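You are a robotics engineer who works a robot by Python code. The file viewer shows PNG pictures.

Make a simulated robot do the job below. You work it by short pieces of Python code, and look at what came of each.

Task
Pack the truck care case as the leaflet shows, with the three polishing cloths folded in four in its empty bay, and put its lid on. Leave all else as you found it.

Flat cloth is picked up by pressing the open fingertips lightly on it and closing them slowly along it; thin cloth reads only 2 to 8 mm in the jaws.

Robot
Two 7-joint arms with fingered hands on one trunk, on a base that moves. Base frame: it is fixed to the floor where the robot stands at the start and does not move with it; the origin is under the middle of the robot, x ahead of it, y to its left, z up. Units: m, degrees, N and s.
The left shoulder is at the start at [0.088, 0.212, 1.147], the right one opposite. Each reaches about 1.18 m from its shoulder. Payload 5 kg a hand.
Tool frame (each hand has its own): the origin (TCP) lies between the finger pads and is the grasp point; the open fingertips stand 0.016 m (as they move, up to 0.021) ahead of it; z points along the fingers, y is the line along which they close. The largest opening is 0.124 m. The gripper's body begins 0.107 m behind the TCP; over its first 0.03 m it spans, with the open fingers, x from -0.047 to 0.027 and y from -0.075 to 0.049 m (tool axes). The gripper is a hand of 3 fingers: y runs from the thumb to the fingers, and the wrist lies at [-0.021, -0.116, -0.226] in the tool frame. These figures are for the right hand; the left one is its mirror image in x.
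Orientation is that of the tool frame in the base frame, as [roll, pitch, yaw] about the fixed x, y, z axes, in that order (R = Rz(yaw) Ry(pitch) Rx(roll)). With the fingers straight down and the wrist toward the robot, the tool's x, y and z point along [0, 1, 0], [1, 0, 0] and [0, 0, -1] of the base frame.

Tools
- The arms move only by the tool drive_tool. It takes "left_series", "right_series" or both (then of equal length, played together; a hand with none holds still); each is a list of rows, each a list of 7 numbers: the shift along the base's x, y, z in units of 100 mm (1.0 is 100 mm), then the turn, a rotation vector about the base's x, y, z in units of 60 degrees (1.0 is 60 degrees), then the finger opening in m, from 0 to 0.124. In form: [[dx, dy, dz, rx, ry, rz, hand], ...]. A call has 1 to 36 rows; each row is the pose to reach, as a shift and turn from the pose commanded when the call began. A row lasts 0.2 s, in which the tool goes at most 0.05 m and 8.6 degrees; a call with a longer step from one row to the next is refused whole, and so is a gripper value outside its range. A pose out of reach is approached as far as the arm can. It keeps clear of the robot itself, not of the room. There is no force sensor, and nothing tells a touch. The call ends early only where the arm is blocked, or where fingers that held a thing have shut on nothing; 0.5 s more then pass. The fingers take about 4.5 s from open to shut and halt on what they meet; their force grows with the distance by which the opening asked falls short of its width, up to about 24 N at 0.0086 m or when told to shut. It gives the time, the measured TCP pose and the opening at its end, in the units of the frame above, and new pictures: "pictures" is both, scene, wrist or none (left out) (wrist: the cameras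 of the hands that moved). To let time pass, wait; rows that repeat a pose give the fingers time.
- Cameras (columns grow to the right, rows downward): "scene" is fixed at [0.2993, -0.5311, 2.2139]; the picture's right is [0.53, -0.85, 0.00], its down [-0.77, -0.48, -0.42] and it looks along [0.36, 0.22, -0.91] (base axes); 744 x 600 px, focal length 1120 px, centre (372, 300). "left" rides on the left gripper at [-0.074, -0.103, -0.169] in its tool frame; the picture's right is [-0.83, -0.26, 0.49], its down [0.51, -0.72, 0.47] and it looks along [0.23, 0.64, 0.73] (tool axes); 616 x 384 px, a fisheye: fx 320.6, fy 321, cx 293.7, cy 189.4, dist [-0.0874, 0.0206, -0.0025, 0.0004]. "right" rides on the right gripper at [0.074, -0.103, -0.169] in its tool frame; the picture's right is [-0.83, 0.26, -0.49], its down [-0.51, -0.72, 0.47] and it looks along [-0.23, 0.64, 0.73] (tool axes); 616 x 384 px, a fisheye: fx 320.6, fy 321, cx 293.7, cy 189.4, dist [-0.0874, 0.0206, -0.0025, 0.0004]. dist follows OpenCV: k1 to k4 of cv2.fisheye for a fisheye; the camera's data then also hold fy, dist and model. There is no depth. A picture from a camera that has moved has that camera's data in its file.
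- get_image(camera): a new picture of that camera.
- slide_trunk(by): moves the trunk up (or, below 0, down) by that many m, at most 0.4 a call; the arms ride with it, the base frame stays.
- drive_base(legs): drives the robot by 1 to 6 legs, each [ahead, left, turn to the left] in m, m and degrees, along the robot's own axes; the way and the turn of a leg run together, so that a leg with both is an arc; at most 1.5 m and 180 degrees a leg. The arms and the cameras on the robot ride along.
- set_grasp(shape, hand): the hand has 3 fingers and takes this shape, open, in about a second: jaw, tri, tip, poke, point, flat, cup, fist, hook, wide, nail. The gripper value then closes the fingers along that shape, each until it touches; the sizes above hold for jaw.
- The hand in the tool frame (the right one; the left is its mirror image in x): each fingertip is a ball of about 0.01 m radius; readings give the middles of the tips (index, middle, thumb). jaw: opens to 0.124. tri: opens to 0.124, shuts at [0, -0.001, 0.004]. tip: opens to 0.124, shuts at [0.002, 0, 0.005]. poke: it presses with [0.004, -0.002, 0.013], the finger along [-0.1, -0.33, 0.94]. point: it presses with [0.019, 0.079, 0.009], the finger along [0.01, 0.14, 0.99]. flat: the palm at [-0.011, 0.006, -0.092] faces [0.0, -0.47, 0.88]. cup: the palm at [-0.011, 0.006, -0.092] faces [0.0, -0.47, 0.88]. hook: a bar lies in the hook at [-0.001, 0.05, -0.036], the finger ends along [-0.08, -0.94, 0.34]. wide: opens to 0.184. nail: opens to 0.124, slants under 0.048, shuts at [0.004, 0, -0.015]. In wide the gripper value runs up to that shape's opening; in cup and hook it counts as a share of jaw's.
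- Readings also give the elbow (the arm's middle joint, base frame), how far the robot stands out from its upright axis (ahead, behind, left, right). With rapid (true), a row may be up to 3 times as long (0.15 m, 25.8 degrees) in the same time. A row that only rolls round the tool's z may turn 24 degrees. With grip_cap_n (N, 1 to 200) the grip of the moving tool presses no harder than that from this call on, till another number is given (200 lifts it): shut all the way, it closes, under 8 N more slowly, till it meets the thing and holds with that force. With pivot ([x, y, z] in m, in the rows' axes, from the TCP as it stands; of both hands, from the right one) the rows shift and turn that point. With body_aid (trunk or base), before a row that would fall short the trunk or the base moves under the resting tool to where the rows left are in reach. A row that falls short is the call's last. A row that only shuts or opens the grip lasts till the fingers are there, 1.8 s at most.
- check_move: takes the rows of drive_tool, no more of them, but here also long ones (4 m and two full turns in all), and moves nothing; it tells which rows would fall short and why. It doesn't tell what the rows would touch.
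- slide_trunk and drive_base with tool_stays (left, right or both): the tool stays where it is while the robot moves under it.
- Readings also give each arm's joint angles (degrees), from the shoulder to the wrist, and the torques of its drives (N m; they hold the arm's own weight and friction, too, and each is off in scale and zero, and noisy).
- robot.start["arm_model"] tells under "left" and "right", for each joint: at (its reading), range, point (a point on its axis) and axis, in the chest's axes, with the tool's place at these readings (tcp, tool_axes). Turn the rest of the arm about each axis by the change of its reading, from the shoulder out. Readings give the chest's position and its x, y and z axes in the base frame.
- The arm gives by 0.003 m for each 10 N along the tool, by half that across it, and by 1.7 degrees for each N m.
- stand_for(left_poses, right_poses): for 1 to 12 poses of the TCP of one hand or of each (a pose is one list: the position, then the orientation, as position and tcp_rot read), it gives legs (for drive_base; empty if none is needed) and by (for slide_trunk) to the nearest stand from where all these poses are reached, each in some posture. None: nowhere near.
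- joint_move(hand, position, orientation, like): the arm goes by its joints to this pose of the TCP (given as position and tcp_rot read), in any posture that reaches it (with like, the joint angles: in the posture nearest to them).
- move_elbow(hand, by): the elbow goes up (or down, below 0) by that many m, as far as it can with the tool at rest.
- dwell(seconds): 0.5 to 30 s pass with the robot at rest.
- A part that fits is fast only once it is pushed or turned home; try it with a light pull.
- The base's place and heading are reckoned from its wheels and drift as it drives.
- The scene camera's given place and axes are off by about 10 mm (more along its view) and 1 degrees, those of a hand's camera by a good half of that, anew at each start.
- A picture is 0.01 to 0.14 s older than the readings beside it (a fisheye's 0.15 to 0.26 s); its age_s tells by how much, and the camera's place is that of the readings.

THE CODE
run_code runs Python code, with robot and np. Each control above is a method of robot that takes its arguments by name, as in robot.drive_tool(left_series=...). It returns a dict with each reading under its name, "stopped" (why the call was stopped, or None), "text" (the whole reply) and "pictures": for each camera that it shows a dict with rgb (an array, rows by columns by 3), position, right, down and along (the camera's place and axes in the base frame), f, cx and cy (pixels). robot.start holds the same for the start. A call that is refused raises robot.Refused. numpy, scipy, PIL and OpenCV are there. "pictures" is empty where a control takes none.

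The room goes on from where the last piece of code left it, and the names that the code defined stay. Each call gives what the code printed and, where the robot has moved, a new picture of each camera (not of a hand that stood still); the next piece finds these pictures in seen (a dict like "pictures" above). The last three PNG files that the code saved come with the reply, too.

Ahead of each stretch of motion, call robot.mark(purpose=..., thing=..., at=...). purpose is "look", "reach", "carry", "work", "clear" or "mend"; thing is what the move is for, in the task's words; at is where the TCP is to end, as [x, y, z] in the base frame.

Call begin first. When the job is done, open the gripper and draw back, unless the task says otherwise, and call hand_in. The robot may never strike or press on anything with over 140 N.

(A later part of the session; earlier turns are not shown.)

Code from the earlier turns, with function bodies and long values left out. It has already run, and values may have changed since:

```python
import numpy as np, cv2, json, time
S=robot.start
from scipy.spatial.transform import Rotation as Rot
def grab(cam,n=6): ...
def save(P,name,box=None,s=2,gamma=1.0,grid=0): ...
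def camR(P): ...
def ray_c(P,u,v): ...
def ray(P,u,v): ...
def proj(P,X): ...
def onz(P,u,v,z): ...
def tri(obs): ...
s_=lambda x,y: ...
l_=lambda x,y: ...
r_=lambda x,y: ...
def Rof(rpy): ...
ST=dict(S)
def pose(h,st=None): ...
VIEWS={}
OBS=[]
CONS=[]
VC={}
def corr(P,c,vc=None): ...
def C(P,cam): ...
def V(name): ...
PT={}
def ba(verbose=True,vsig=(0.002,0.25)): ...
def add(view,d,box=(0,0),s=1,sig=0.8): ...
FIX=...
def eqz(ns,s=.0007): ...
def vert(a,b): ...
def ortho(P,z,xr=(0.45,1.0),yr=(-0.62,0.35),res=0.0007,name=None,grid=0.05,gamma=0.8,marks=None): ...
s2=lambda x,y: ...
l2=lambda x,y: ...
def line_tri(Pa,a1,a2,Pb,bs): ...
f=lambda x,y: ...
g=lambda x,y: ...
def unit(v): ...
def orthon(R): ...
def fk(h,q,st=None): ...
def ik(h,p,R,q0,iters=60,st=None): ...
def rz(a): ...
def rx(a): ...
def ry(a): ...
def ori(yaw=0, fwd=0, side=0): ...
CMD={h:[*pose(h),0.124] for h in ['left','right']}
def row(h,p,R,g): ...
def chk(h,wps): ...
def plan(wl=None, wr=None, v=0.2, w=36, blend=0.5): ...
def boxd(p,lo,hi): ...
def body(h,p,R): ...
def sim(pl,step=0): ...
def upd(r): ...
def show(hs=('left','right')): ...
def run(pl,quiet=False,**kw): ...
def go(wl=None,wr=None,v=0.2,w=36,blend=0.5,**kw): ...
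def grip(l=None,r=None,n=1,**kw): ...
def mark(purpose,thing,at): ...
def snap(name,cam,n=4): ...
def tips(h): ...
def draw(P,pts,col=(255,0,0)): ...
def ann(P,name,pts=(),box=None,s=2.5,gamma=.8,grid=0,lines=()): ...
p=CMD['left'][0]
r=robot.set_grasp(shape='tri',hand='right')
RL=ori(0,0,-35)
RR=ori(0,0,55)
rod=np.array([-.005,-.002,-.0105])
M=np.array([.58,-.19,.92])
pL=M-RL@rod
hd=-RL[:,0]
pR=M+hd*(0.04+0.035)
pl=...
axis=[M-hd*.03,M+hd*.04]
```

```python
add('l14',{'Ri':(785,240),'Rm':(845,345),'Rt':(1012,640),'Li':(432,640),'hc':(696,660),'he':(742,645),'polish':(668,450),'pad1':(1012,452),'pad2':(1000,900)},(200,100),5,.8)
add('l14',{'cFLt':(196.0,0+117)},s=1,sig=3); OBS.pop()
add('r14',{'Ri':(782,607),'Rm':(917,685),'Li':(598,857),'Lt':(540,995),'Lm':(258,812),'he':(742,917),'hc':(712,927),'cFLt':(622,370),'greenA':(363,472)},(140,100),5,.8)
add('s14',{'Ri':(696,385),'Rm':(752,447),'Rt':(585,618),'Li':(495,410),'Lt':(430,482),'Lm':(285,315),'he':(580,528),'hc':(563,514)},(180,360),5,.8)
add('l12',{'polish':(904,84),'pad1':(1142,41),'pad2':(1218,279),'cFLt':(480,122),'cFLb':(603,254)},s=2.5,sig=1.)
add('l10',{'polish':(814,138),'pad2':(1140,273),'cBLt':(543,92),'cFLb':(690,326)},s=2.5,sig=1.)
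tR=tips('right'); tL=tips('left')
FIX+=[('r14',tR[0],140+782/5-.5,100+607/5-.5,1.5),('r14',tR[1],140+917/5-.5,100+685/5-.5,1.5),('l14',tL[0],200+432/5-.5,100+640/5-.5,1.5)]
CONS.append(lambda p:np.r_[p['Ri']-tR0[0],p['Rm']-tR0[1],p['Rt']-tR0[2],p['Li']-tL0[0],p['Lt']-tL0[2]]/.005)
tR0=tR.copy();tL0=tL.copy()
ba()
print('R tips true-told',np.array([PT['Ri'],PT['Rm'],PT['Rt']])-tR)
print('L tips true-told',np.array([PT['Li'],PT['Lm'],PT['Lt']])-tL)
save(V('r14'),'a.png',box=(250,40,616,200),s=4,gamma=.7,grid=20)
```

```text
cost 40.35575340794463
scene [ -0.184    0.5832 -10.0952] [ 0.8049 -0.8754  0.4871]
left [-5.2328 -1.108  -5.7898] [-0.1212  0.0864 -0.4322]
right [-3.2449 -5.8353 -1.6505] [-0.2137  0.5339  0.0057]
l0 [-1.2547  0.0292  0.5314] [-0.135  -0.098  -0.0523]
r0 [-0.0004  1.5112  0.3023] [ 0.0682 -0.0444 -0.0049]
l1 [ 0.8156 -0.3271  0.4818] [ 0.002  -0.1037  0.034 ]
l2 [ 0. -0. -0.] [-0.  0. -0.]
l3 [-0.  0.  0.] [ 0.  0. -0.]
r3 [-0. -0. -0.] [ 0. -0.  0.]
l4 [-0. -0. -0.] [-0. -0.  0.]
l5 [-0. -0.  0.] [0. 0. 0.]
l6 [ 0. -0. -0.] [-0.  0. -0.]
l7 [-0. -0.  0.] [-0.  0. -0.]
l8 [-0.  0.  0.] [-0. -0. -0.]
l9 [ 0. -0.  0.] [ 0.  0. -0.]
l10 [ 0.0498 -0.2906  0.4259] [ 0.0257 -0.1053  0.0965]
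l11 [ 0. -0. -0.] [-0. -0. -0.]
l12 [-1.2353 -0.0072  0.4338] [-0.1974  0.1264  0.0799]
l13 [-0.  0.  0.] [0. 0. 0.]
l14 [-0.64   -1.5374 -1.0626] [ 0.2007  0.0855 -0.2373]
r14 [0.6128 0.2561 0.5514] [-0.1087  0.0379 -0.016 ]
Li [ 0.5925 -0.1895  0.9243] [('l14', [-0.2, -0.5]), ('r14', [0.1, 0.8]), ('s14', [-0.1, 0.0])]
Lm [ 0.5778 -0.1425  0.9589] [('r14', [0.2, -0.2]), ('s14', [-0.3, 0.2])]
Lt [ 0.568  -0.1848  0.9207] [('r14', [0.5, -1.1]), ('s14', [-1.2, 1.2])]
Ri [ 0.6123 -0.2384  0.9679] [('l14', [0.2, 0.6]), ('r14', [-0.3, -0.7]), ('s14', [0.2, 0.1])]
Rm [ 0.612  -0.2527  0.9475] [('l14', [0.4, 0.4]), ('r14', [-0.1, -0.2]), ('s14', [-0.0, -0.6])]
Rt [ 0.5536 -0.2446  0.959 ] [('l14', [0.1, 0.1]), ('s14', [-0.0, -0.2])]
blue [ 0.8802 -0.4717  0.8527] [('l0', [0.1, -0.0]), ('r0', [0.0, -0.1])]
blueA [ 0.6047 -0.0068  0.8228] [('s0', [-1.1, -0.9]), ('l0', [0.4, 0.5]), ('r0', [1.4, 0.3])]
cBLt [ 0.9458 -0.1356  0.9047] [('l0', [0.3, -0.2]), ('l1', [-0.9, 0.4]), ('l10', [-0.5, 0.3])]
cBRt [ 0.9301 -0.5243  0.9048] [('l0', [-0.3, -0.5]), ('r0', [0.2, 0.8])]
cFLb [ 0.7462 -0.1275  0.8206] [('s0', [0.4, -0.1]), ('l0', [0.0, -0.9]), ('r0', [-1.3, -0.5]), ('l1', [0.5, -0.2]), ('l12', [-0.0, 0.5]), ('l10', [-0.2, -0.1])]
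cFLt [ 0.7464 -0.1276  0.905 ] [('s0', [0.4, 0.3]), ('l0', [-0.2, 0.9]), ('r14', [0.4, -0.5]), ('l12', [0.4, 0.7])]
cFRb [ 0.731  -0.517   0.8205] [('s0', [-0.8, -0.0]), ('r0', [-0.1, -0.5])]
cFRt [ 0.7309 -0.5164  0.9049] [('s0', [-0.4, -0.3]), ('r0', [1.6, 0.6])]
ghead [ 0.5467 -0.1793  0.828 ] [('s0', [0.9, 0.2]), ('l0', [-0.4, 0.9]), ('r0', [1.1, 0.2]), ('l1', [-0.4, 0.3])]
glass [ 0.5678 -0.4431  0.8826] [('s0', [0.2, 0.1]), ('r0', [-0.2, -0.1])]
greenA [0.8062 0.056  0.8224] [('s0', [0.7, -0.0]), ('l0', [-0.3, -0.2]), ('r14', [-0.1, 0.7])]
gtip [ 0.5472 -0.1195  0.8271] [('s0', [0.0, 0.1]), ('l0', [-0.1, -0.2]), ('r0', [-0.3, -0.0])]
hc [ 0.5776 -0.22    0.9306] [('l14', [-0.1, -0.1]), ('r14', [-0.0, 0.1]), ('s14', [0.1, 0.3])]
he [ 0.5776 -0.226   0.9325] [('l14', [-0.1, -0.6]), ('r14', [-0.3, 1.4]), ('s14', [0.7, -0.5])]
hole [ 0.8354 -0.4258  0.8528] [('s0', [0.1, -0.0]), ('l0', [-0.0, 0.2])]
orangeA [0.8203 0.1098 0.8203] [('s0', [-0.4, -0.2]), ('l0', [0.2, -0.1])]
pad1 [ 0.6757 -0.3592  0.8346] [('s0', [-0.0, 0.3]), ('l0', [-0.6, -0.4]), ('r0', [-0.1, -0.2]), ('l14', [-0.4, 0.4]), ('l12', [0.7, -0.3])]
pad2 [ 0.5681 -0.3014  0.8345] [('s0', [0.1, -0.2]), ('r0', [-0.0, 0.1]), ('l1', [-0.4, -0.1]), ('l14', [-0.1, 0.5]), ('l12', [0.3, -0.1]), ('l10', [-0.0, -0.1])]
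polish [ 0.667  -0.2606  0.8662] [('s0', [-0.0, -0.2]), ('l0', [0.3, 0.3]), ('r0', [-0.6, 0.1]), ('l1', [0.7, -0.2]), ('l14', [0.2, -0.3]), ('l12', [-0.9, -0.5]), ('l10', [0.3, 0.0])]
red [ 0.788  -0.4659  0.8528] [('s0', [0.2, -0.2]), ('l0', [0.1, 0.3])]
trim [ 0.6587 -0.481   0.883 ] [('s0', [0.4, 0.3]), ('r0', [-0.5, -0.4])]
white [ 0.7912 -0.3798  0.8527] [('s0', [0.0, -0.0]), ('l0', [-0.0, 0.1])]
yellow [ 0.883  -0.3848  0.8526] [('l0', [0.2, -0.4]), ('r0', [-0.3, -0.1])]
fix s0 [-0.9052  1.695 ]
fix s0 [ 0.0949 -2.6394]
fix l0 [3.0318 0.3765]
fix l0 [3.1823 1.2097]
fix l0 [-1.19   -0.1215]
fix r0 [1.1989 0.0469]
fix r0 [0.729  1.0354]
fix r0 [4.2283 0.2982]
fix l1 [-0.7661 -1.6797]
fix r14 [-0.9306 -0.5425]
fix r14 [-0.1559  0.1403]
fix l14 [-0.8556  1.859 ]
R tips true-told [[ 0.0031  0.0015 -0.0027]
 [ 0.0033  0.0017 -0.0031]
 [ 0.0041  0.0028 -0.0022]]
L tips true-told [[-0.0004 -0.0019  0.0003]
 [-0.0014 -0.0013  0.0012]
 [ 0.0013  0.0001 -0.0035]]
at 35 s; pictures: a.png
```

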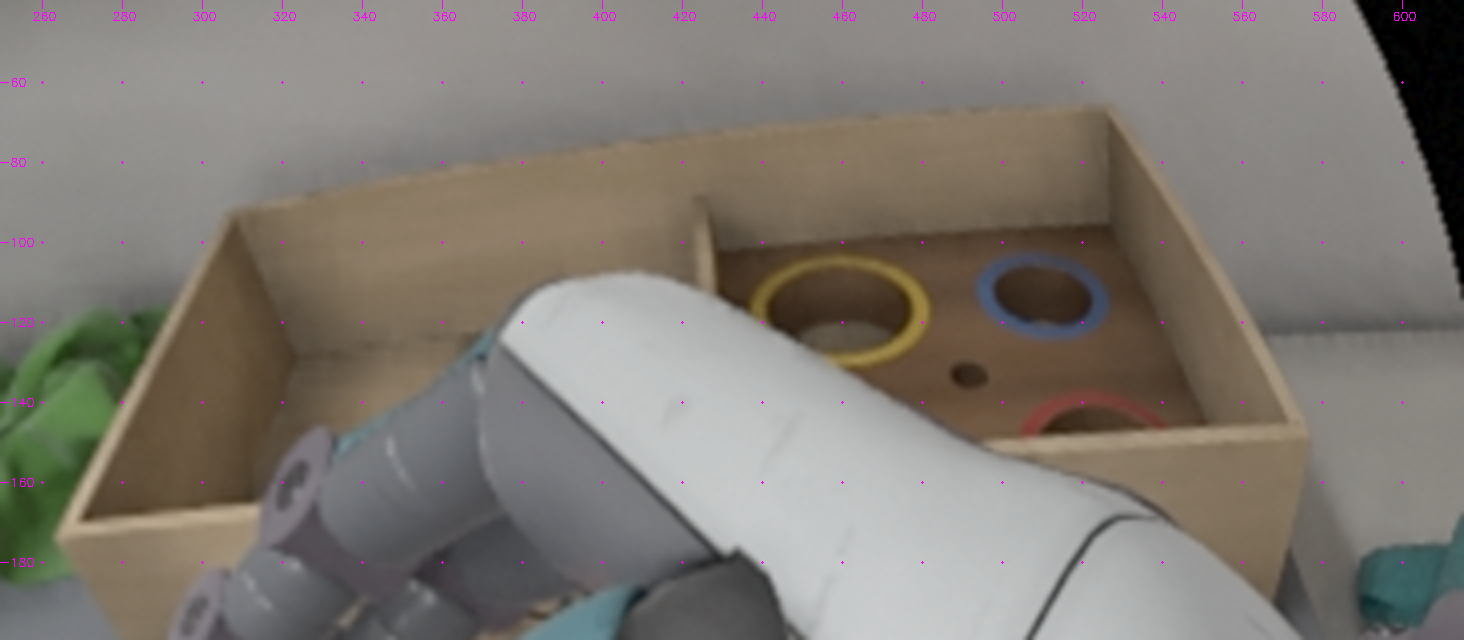

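```python
ZT=0.8205
def bx(box,s,x,y): return (box[0]+x/s-.5,box[1]+y/s-.5)
def planeN(P,a,b): return unit(np.cross(ray(P,*a)[1],ray(P,*b)[1]))
n1=planeN(V('l14'),bx((200,100),5,500,717),bx((200,100),5,742,645))
n2=planeN(V('s14'),bx((180,360),5,392,413),bx((180,360),5,580,528))
n3=planeN(V('r14'),bx((140,100),5,600,940),bx((140,100),5,742,917))
ax=np.linalg.svd(np.array([n1,n2,n3*.5]))[2][-1]; ax*=np.sign(-ax[1]); print(ax,np.array([n1,n2,n3])@ax, np.degrees(np.arcsin(ax[2])))
add('r14',{'cBLt':(229,212),'cBRt':(1110,105),'cFRt':(1308,434),'yellow':(839,310),'blue':(1043,296),'hole':(968,375)},(250,40),4,.6)
def align(R,z):
    v=np.cross(R[:,2],z); return Rot.from_rotvec(unit(v)*np.arctan2(np.linalg.norm(v),R[:,2]@z)).as_matrix()@R
RR=align(ori(0,0,55),-ax)
offR=np.array([.0035,.002,-.0027])
pR=PT['hc']-ax*.003-RR@np.array([0,.002,.0045])-offR
print(pR)
pl=plan(None,[(pR+ax*.022,RR,.034,.06),(pR,None,.03,.04)],blend=.3); sim(pl)
mark('reach','tyre gauge',pR)
run(pl)
snap('l15','left'); snap('r15','right'); snap('s15','scene')
ann(V('l15'),'a.png',list(tips('right')+offR),box=(250,140,430,300),s=6,gamma=.6)
ann(V('r15'),'b.png',list(tips('right')),box=(200,160,400,340),s=5,gamma=.6)
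ann(V('s15'),'c.png',list(tips('right')+offR),box=(230,400,370,520),s=7,gamma=.6)
```

```text
[-0.0899 -0.9262  0.3661] [-0.0188  0.0045  0.0588] 21.473366890586213
[ 0.572  -0.2232  0.9338]
right 9 rows; clear shelf 0.186 case 0.133 table 0.109; ik err 0.0001; max dq 8 [ 44.  92. -37. 132.  50.   5.  98.]
t 37.4 chest [0.07, 0.0002, 1.1629]
right pos [ 0.5718 -0.2227  0.9332] dev mm [-0.2  0.5 -0.6] deg [-0.2  0.1 -0.2] grip 0.0293 q [45.6, 91.9, -38.4, 131.9, 53.1, 4.7, 94.7] elbow [0.1158, -0.6909, 1.153] tau [17.2, 32.08, 18.71, 2.36, -0.06, 2.21, -0.55]
at 37 s; pictures: scene, right, a.png, b.png, c.png
```

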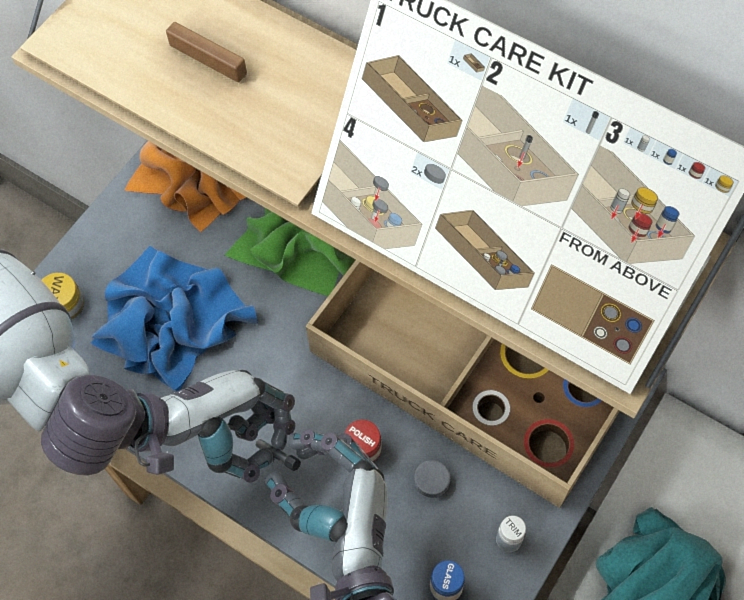

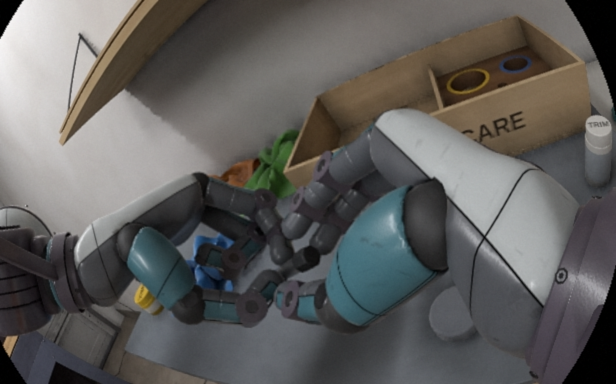

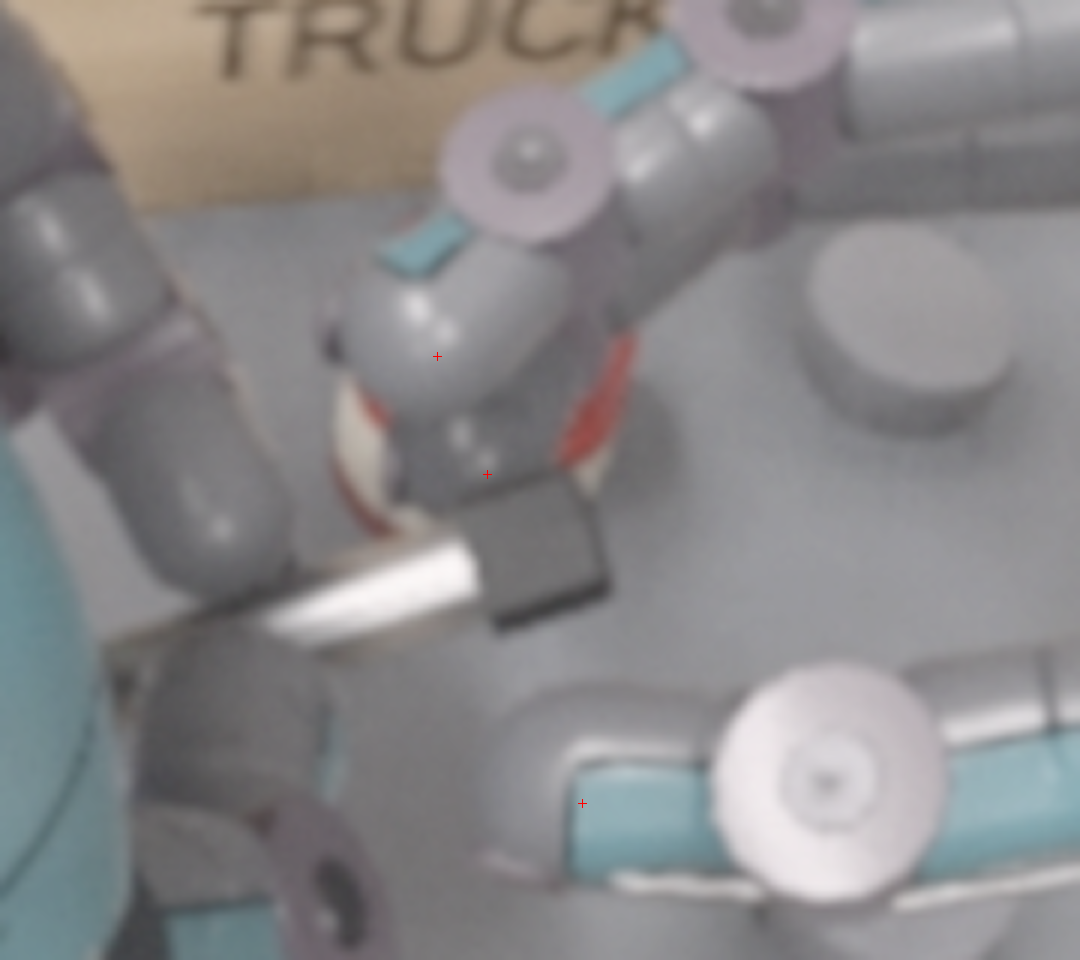

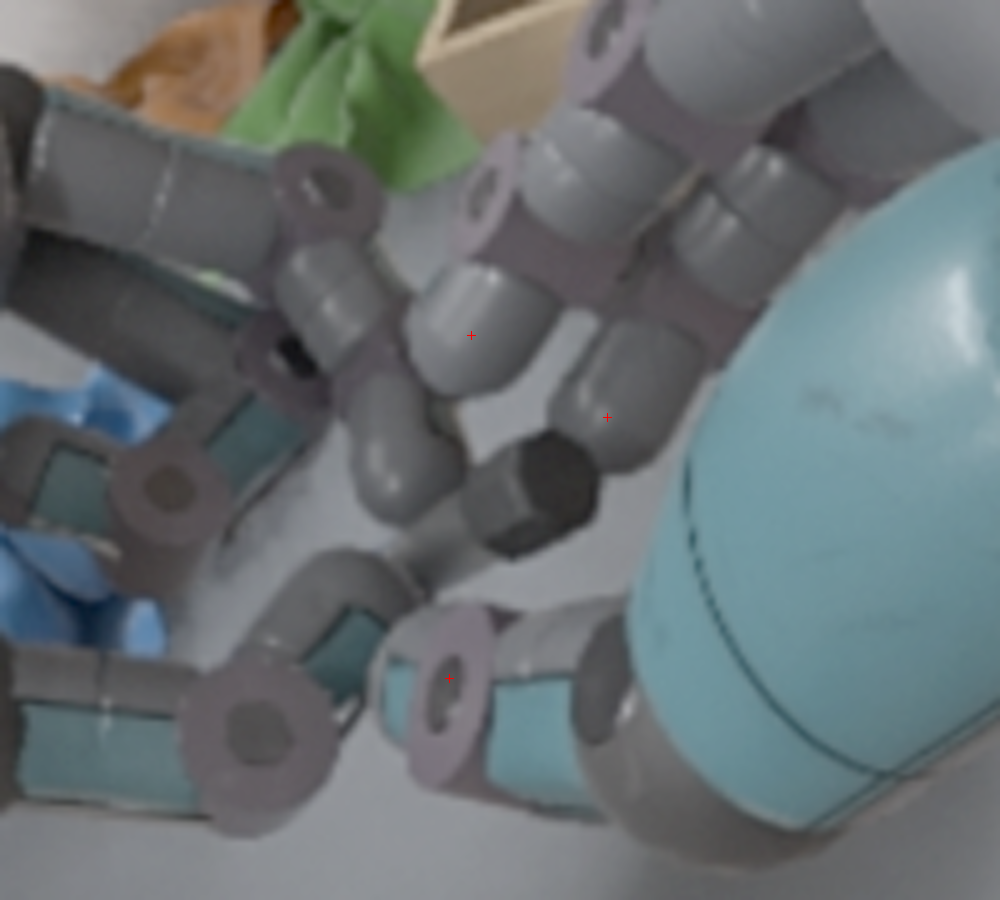

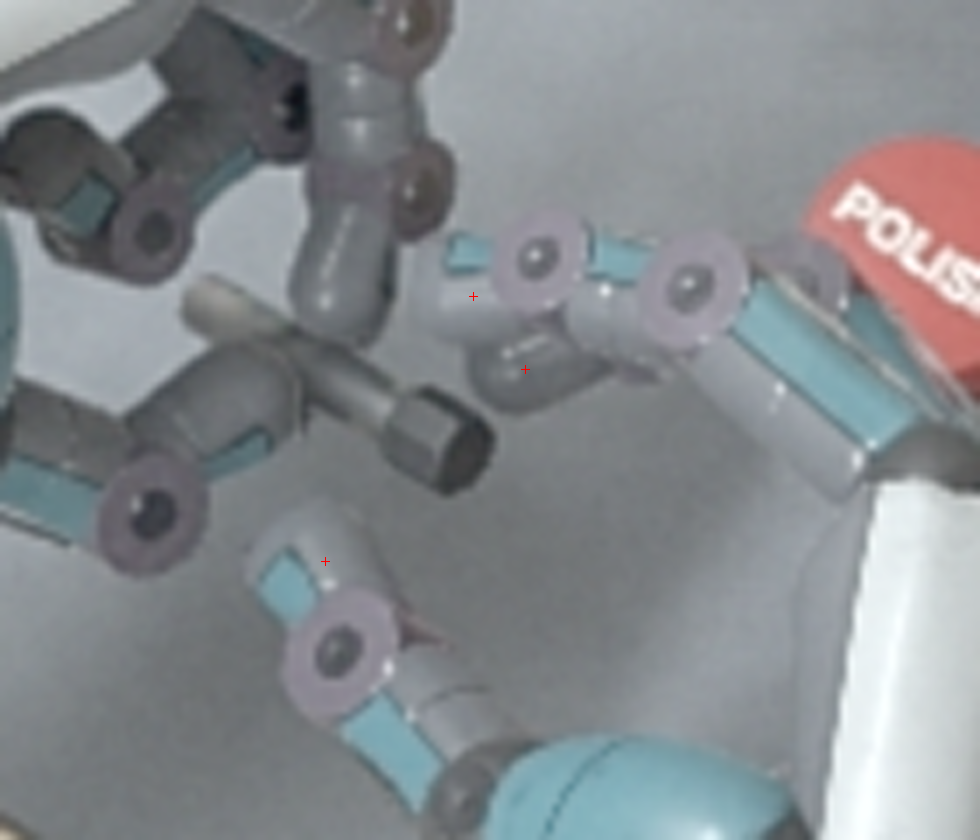

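```python
grip(r=0.0,n=2,grip_cap_n=7)
snap('l16','left'); snap('r16','right'); snap('s16','scene')
print(ST['right_fingertips'],ST['left_grip_width'])
ann(V('l16'),'a.png',box=(250,140,430,300),s=6,gamma=.6)
ann(V('r16'),'b.png',list(tips('right')),box=(200,160,400,340),s=5,gamma=.6)
ann(V('s16'),'c.png',box=(230,400,370,520),s=7,gamma=.6)
```

```text
t 39.3 chest [0.0701, 0.0001, 1.1629]
right pos [ 0.5722 -0.2228  0.9331] dev mm [ 0.2  0.4 -0.7] deg [-0.2 -0.  -0.2] grip 0.0057 q [45.7, 91.9, -38.4, 131.9, 53.1, 4.6, 94.6] elbow [0.1161, -0.6912, 1.1521] tau [17.41, 31.83, 18.7, 2.61, -0.02, 2.17, -0.51]
[[0.0117, 0.0078, 0.0049], [-0.0124, 0.0129, 0.0051], [-0.0004, -0.0154, 0.0036]] 0.0057
at 39 s; pictures: scene, right, a.png, b.png, c.png
```

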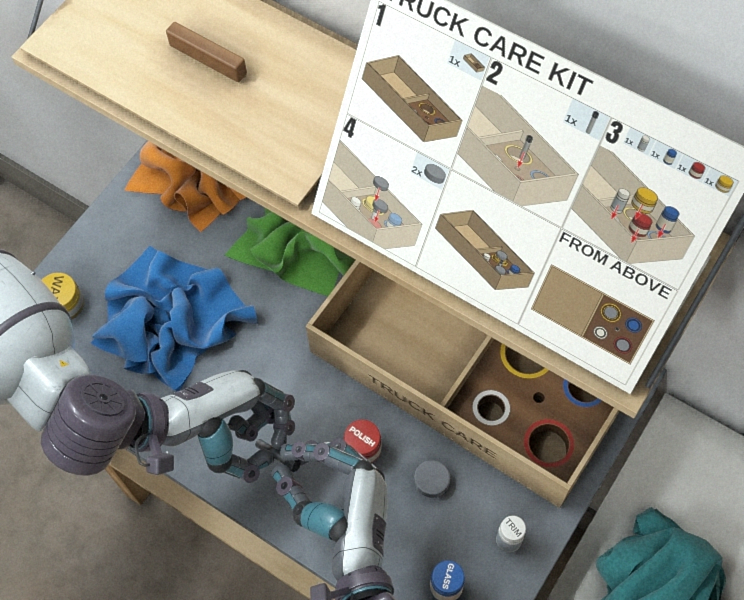

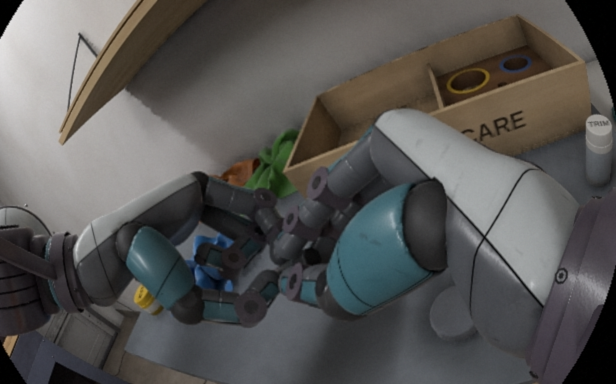

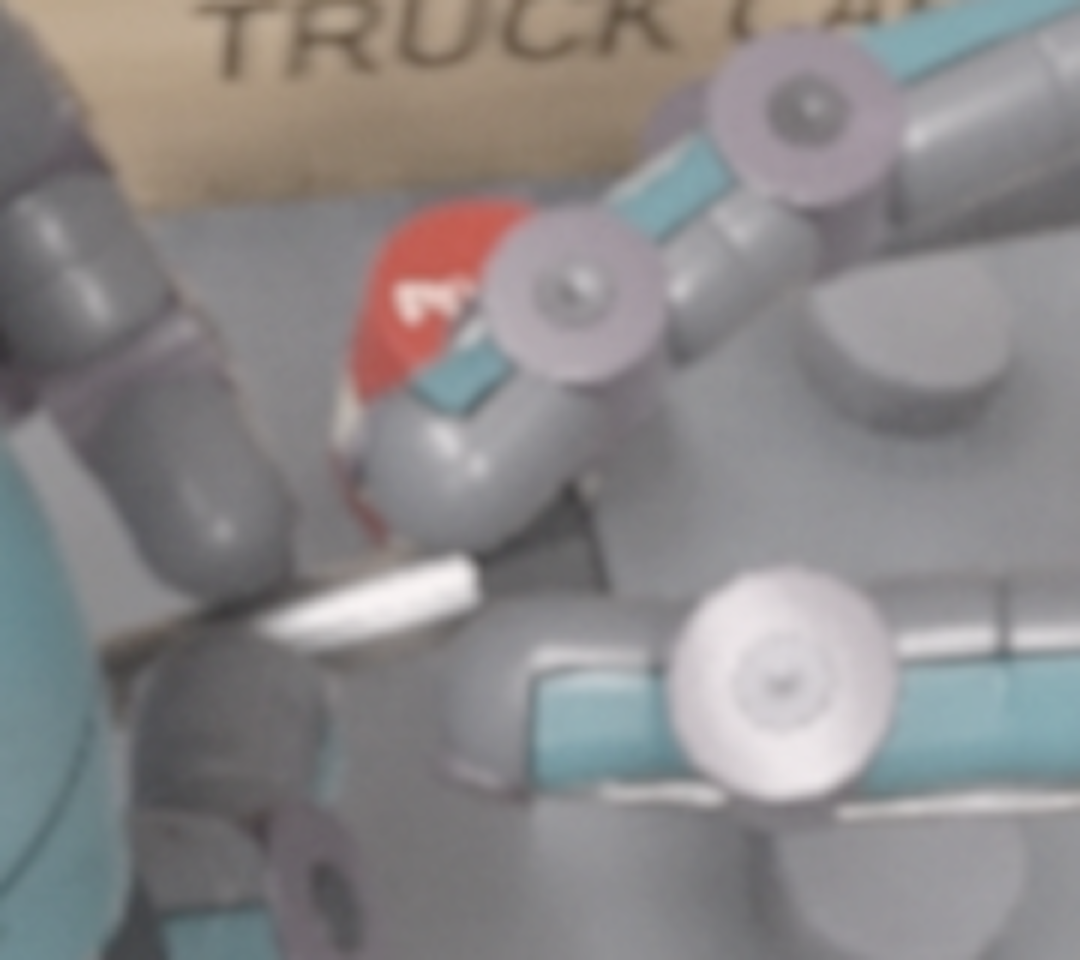

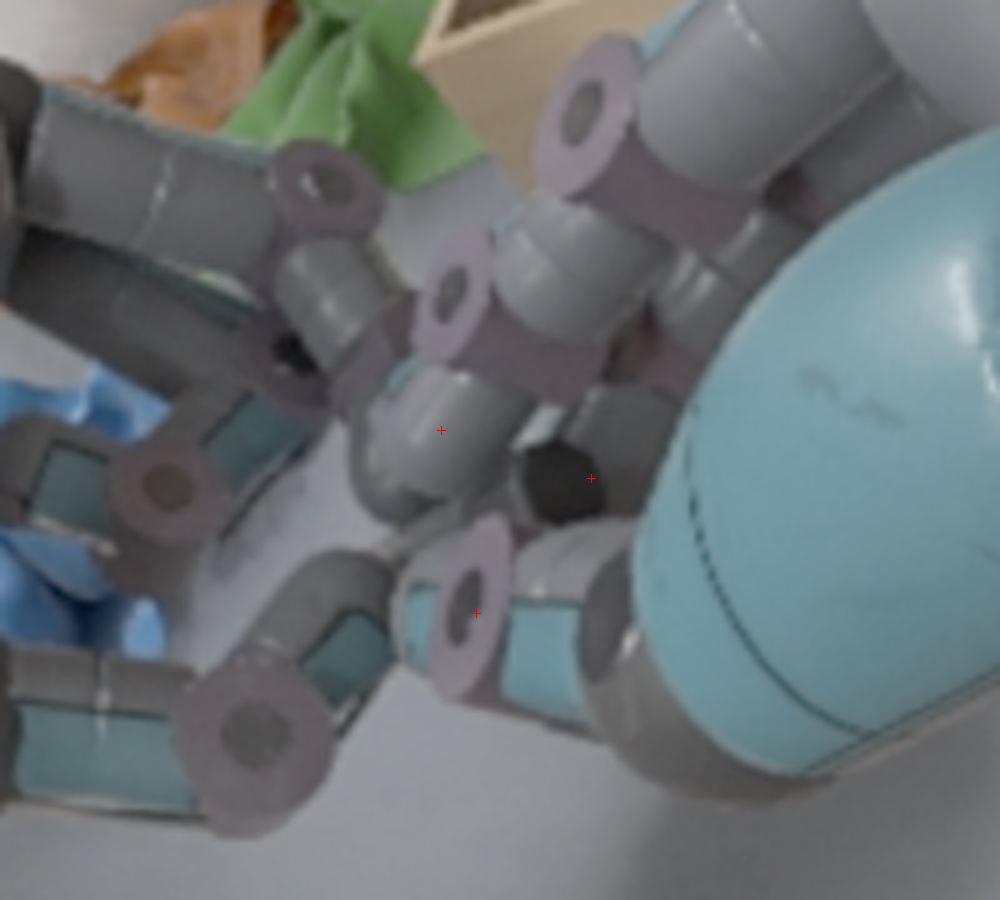

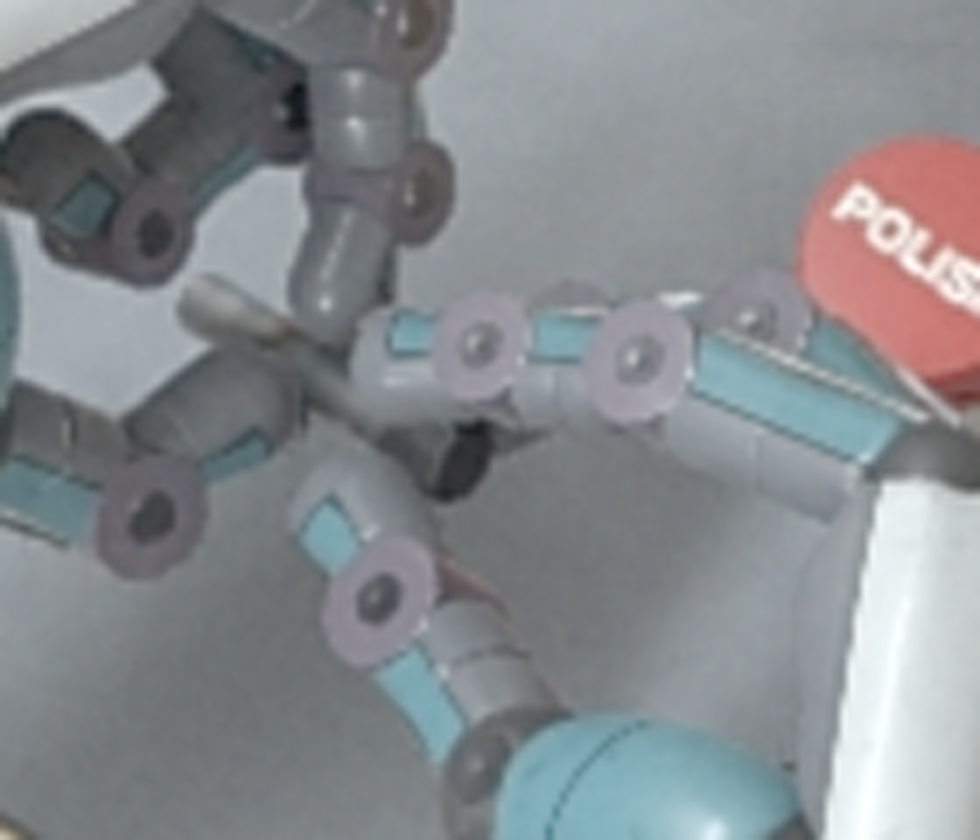

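```python
for v in [v for v in VIEWS if not any(o[0]==v for o in OBS) and not any(f[0]==v for f in FIX)]:
    globals().setdefault('OLD',{})[v]=VIEWS.pop(v); VC.pop(v,None)
ba(False)
for k in ['hole','yellow','blue','white','red','cFLt','cFRt','cBRt','cBLt','cFLb','polish','glass','trim','pad1','pad2']: print(k,PT[k])
f=lambda x,y:(x/2-.5,y/2-.5); g=lambda x,y:(x/2.5-.5,y/2.5-.5)
print('shelf lower front',line_tri(V('s0'),f(29,127),f(1270,836),V('l0'),[g(700,0),g(500,130),g(300,315)]))
print('r15',line_tri(V('s0'),f(29,127),f(1270,836),C(OLD['r15'][1],'right'),[(65,144)]))
for z in (1.165,1.17): print(onz(V('s0'),*f(1270,836),z),onz(V('s0'),*f(29,127),z))
save(OLD['r15'][1],'a.png',box=(30,0,260,160),s=5,gamma=.7,grid=20)
def ring(c,r,n=40,R=np.eye(3)):
    t=np.linspace(0,2*np.pi,n); return np.array(c)+r*(np.cos(t)[:,None]*R[:,0]+np.sin(t)[:,None]*R[:,1])
ortho(V('s0'),PT['hole'][2],xr=(.72,.92),yr=(-.54,-.32),res=.0002,grid=.02,name='b.png');
```

```text
hole [ 0.8351 -0.4263  0.8525]
yellow [ 0.8828 -0.3843  0.8524]
blue [ 0.8797 -0.4713  0.8524]
white [ 0.791  -0.38    0.8524]
red [ 0.7877 -0.4661  0.8525]
cFLt [ 0.7462 -0.1277  0.9047]
cFRt [ 0.7301 -0.5165  0.9046]
cBRt [ 0.9309 -0.5246  0.9046]
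cBLt [ 0.947  -0.1359  0.9045]
cFLb [ 0.746  -0.1277  0.8205]
polish [ 0.6669 -0.2607  0.866 ]
glass [ 0.5674 -0.4432  0.8828]
trim [ 0.6583 -0.4811  0.883 ]
pad1 [ 0.6754 -0.3593  0.8345]
pad2 [ 0.5679 -0.3015  0.8344]
shelf lower front [[ 0.7544 -0.0566  1.1654]
 [ 0.7551 -0.0052  1.1668]
 [ 0.7575  0.0657  1.1652]]
r15 [[0.7642 0.2558 1.1608]]
[ 0.7423 -0.5423  1.165 ] [0.7628 0.271  1.165 ]
[ 0.7402 -0.5423  1.17  ] [0.7606 0.2672 1.17  ]
at 39 s; pictures: a.png, b.png
```

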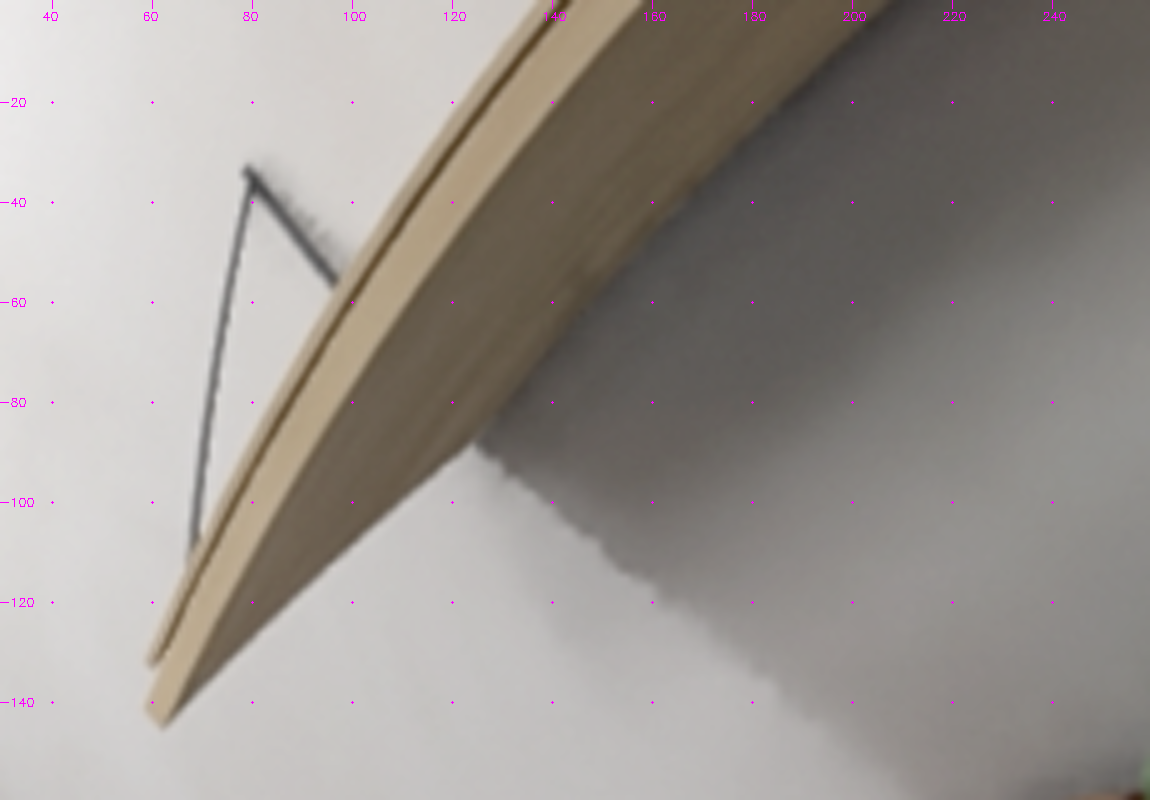

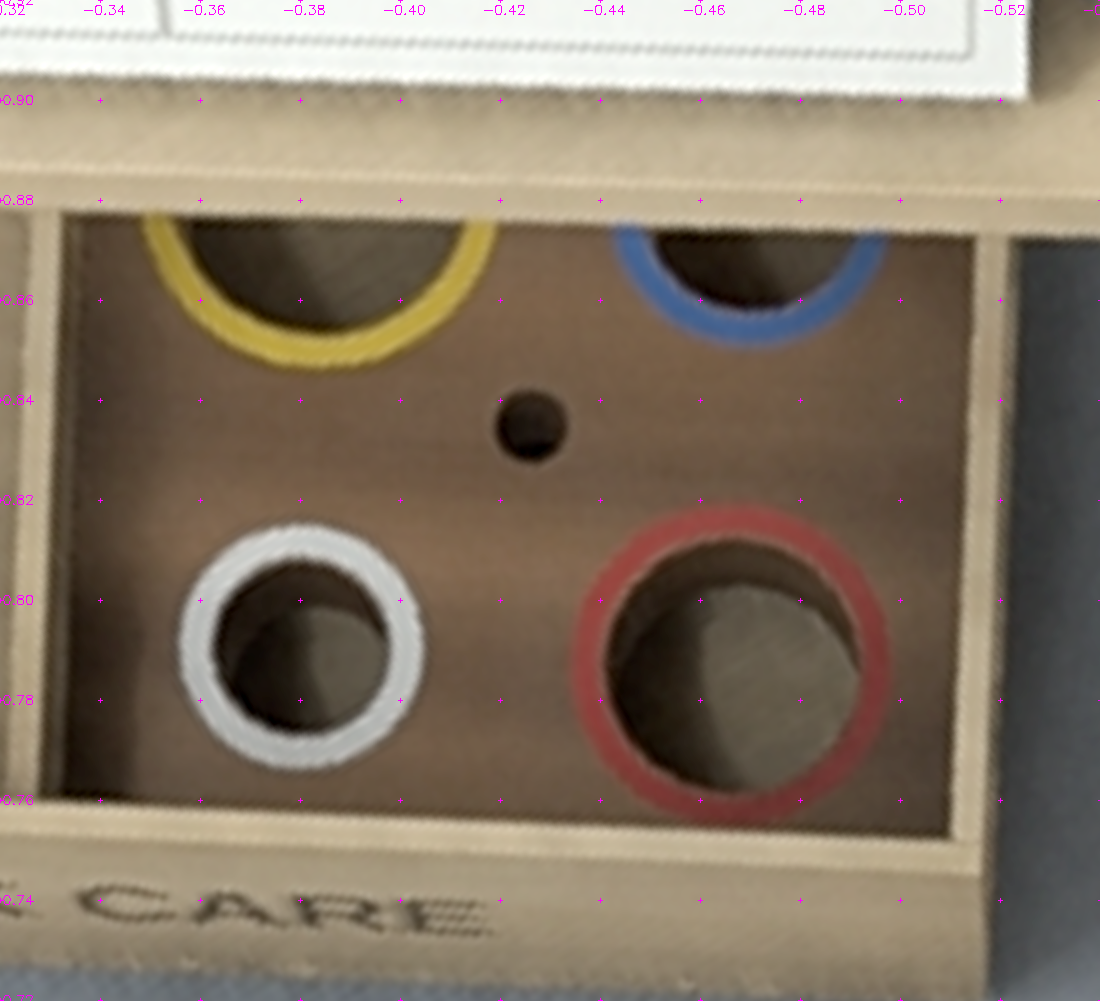

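```python
def shelfd(c):
    d=np.stack([np.maximum(0,0.756+0.025*c[:,1]-c[:,0]),np.maximum(0,np.maximum(-.545-c[:,1],c[:,1]-.275)),np.maximum(0,np.maximum(1.163-c[:,2],c[:,2]-1.183))],1)
    return np.linalg.norm(d,axis=1)
def walls():
    c=np.array([PT[k] for k in ['cFLt','cFRt','cBRt','cBLt']]); ctr=c.mean(0); ex=unit(c[3]-c[0]+c[2]-c[1]); ey=np.cross([0,0,1],ex)
    return ctr,ex,ey
def cased(c):
    ctr,ex,ey=walls(); q=np.stack([(c-ctr)@ex,(c-ctr)@ey,c[:,2]],1); a,b,t=.1005,.1946,.006
    return np.min([boxd(q,(-a,-b,.8),(-a+t,b,.905)),boxd(q,(a-t,-b,.8),(a,b,.905)),boxd(q,(-a,-b,.8),(a,-b+t,.905)),boxd(q,(-a,b-t,.8),(a,b,.905)),boxd(q,(-a,-.013,.8),(a,-.006,.877))],0)
def fingers(h,p,R,g):
    sx=1 if h=='right' else -1; y=g/2+.0095; c=[];r=[]
    for x in (.0123,-.0123):
        for (yy,zz,rr) in ((y,.005,.0095),(y+.008,-.015,.012),(max(y+.008,.55*y+.028),-.04,.013),(.045,-.065,.013)): c.append((x*sx,yy,zz)); r.append(rr)
    for (yy,zz,rr) in ((y,.004,.0105),(y+.004,-.02,.014),(.6*y+.018,-.048,.014),(.3*y+.028,-.075,.021)): c.append((0,-yy,zz)); r.append(rr)
    return p+np.array(c)@R.T,np.array(r)
def sim(pl,step=0):
    allc={}
    for h,rows in pl.items():
        q=np.array(ST[h+'_joint angles']); ms=mc=mt=mf=9; me=0; mq=0; allc[h]=[]
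        for i,(p,R,g) in enumerate(rows):
            q2,e=ik(h,p,R,q); mq=max(mq,np.abs(q2-q).max()); q=q2; me=max(me,e)
            c,r=body(h,p,R); pts=fk(h,q)[2]; u=unit(pts[3]-pts[5])
            c=np.r_[c,pts[5]+np.array([.08,.15,.2,.26,.36,.45])[:,None]*u]; r=np.r_[r,[.045,.068,.076,.068,.045,.07]]
            cf,rf=fingers(h,p,R,g)
            ds=(shelfd(np.r_[c,cf])-np.r_[r,rf]).min(); dc=(cased(c)-r).min(); df=(cased(cf)-rf).min(); dt=(boxd(c,(.5,-.55,.78),(1,.28,ZT))-r).min()
            ms=min(ms,ds);mc=min(mc,dc);mt=min(mt,dt);mf=min(mf,df); allc[h].append((np.r_[c,cf],np.r_[r,rf]))
            if step and (i%step==0 or i==len(rows)-1): print(h,i,p.round(3),np.round(q),'elbow',pts[3].round(2),'wrist',pts[5].round(3),'shelf %.3f case %.3f fing %.3f'%(ds,dc,df))
        print(h,len(rows),'rows; clear shelf %.3f case %.3f fingers-case %.3f table %.3f; ik err %.4f; max dq %.0f'%(ms,mc,mf,mt,me,mq),np.round(q))
    if len(allc)==1:
        h=next(iter(allc)); o='left' if h=='right' else 'right'; p,R=pose(o); c,r=body(o,p,R); cf,rf=fingers(o,p,R,CMD[o][2]); pts=fk(o,ST[o+'_joint angles'])[2]; u=unit(pts[3]-pts[5])
        allc[o]=[(np.r_[c,cf,pts[5]+np.array([.08,.15,.2,.26,.36,.45])[:,None]*u],np.r_[r,rf,[.045,.068,.076,.068,.045,.07]])]*len(allc[h])
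    d=[(np.linalg.norm(a[0][:,None]-b[0][None],axis=2)-a[1][:,None]-b[1][None]).min() for a,b in zip(allc['left'],allc['right'])]
    print(' hands apart: min %.3f at row %d, end %.3f'%(min(d),int(np.argmin(d)),d[-1]))
def chkp(pl): print(robot.check_move(**{h+'_series':[[float(x) for x in row(h,*w)] for w in pl[h][:36]] for h in pl})['text'].split('fingertips')[0])
wax=onz(V('s0'),55.5,292.5,0.868); print('wax top',wax)
RW=ori(-52,0,36); RG=ori(-8,7,0)
gtipT=np.array([-.0025,.0003,.06])
hole=PT['hole']-offR
pG=hole+[0,0,.014]-RG@gtipT
pl_,Rl_=CMD['left'][:2]; pr_,Rr_=CMD['right'][:2]
wl=[(pl_+[0,.03,.04],None,.036,.1),([.56,.0,.99],ori(-20,0,0),.045),([.55,.12,.97],ori(-45,0,28),None),(wax-RW[:,2]*.075+[0,0,.01],RW,None)]
wr=[(pr_-Rr_[:,2]*.02+[0,0,.01],None,0.,.1),([.68,-.37,1.0],ori(-6,7,15),0.),([.785,-.425,.98],RG,0.),(pG,None,0.,.08)]
pl=plan(wl,wr); sim(pl,4); chkp(pl)
```

```text
wax top [0.6237 0.2011 0.868 ]
left 0 [ 0.582 -0.189  0.912] [118.  27. -95. 129.  35. -70. 125.] elbow [0.53 0.4  1.11] wrist [ 0.466 -0.043  1.084] shelf 0.198 case 0.130 fing 0.117
left 4 [ 0.578 -0.136  0.955] [125.  33. -94. 133.  45. -69. 117.] elbow [0.51 0.44 1.16] wrist [ 0.467 -0.     1.139] shelf 0.173 case 0.162 fing 0.130
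left 8 [ 0.567 -0.051  0.977] [136.  38. -97. 135.  59. -72.  94.] elbow [0.48 0.48 1.24] wrist [0.465 0.04  1.192] shelf 0.163 case 0.207 fing 0.167
left 12 [0.557 0.037 0.984] [ 143.   44. -101.  140.   62.  -75.   72.] elbow [0.43 0.52 1.27] wrist [0.444 0.082 1.207] shelf 0.178 case 0.251 fing 0.217
left 16 [0.555 0.123 0.967] [135.  54. -97. 142.  56. -77.  40.] elbow [0.39 0.58 1.21] wrist [0.447 0.136 1.187] shelf 0.215 case 0.292 fing 0.269
left 20 [0.587 0.171 0.94 ] [117.  62. -85. 142.  45. -74.  22.] elbow [0.34 0.62 1.13] wrist [0.455 0.19  1.145] shelf 0.216 case 0.299 fing 0.282
left 21 [0.589 0.174 0.939] [115.  63. -83. 142.  45. -74.  20.] elbow [0.34 0.62 1.12] wrist [0.455 0.193 1.142] shelf 0.217 case 0.300 fing 0.283
left 22 rows; clear shelf 0.163 case 0.130 fingers-case 0.116 table 0.127; ik err 0.0289; max dq 9 [115.  63. -83. 142.  45. -74.  20.]
right 0 [ 0.572 -0.225  0.935] [ 45.  92. -37. 132.  51.   5.  97.] elbow [ 0.12 -0.69  1.16] wrist [ 0.436 -0.432  0.993] shelf 0.222 case 0.134 fing 0.123
right 4 [ 0.588 -0.262  0.959] [ 33. 102. -23. 131.  41.   5. 110.] elbow [ 0.12 -0.68  1.24] wrist [ 0.449 -0.457  1.047] shelf 0.187 case 0.136 fing 0.124
right 8 [ 0.646 -0.33   0.985] [ 22. 125. -10. 127.  41.  -4. 112.] elbow [ 0.17 -0.61  1.41] wrist [ 0.5   -0.452  1.153] shelf 0.109 case 0.141 fing 0.098
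right 12 [ 0.712 -0.387  0.994] [ 13. 142.  -7. 119.  43.  -9. 112.] elbow [ 0.25 -0.51  1.49] wrist [ 0.565 -0.432  1.196] shelf 0.056 case 0.142 fing 0.075
right 16 [ 0.787 -0.423  0.974] [  3. 145.  -0. 109.  60. -16.  93.] elbow [ 0.31 -0.49  1.47] wrist [ 0.642 -0.427  1.184] shelf 0.023 case 0.129 fing 0.064
right 20 [ 0.822 -0.425  0.931] [ -5. 143.   5. 103.  56. -17.  94.] elbow [ 0.35 -0.49  1.43] wrist [ 0.678 -0.426  1.141] shelf 0.003 case 0.090 fing 0.066
right 21 [ 0.824 -0.425  0.929] [ -6. 143.   5. 103.  56. -17.  94.] elbow [ 0.36 -0.49  1.43] wrist [ 0.68  -0.426  1.138] shelf 0.002 case 0.088 fing 0.066
right 22 rows; clear shelf 0.002 case 0.088 fingers-case 0.061 table 0.111; ik err 0.0002; max dq 11 [ -6. 143.   5. 103.  56. -17.  94.]
 hands apart: min 0.010 at row 0, end 0.432
left hand would fall short: row 16, 17, 18, 19, 20, 21, 22 (row 16: joint 4 at its end (1 is at the shoulder); short by 0.023 m and 7.0 degrees; the last pose is in reach with the trunk moved by 0.05 m; with body_aid the robot looks for a place from which the rows are in reach)
left
at 39 s; pictures: scene
```

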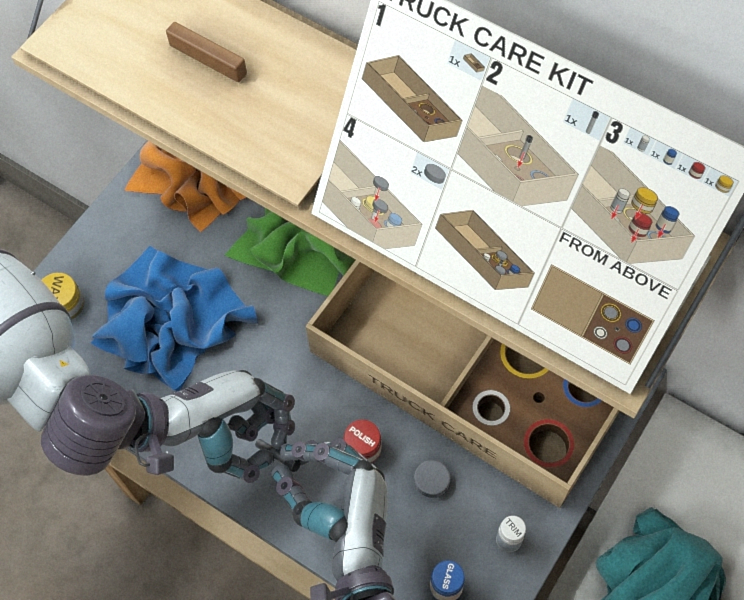

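```python
def cyl(c,a,r,l0,l1):
    a=unit(a); u=unit(np.cross(a,[.1,.2,1])); R=np.stack([u,np.cross(a,u),a],1)
    return [ring(c+a*l,r,40,R) for l in (l0,l1)]
p,R,pts,axs=fk('left',S['left_joint angles'],S)
ann(V('s0'),'a.png',[pts[5],pts[6]],box=(0,130,260,330),s=4,lines=cyl(pts[5],axs[5],.043,-.045,.045)+cyl(pts[6],axs[6],.035,0,0))
st=OLD['s16'][2]; p,R,pts,axs=fk('left',st['left_joint angles'],st)
ann(V('s14'),'b.png',[pts[5],pts[6]],box=(0,300,260,500),s=4,lines=cyl(pts[5],axs[5],.043,-.045,.045))
```

```text
at 39 s; pictures: a.png, b.png
```

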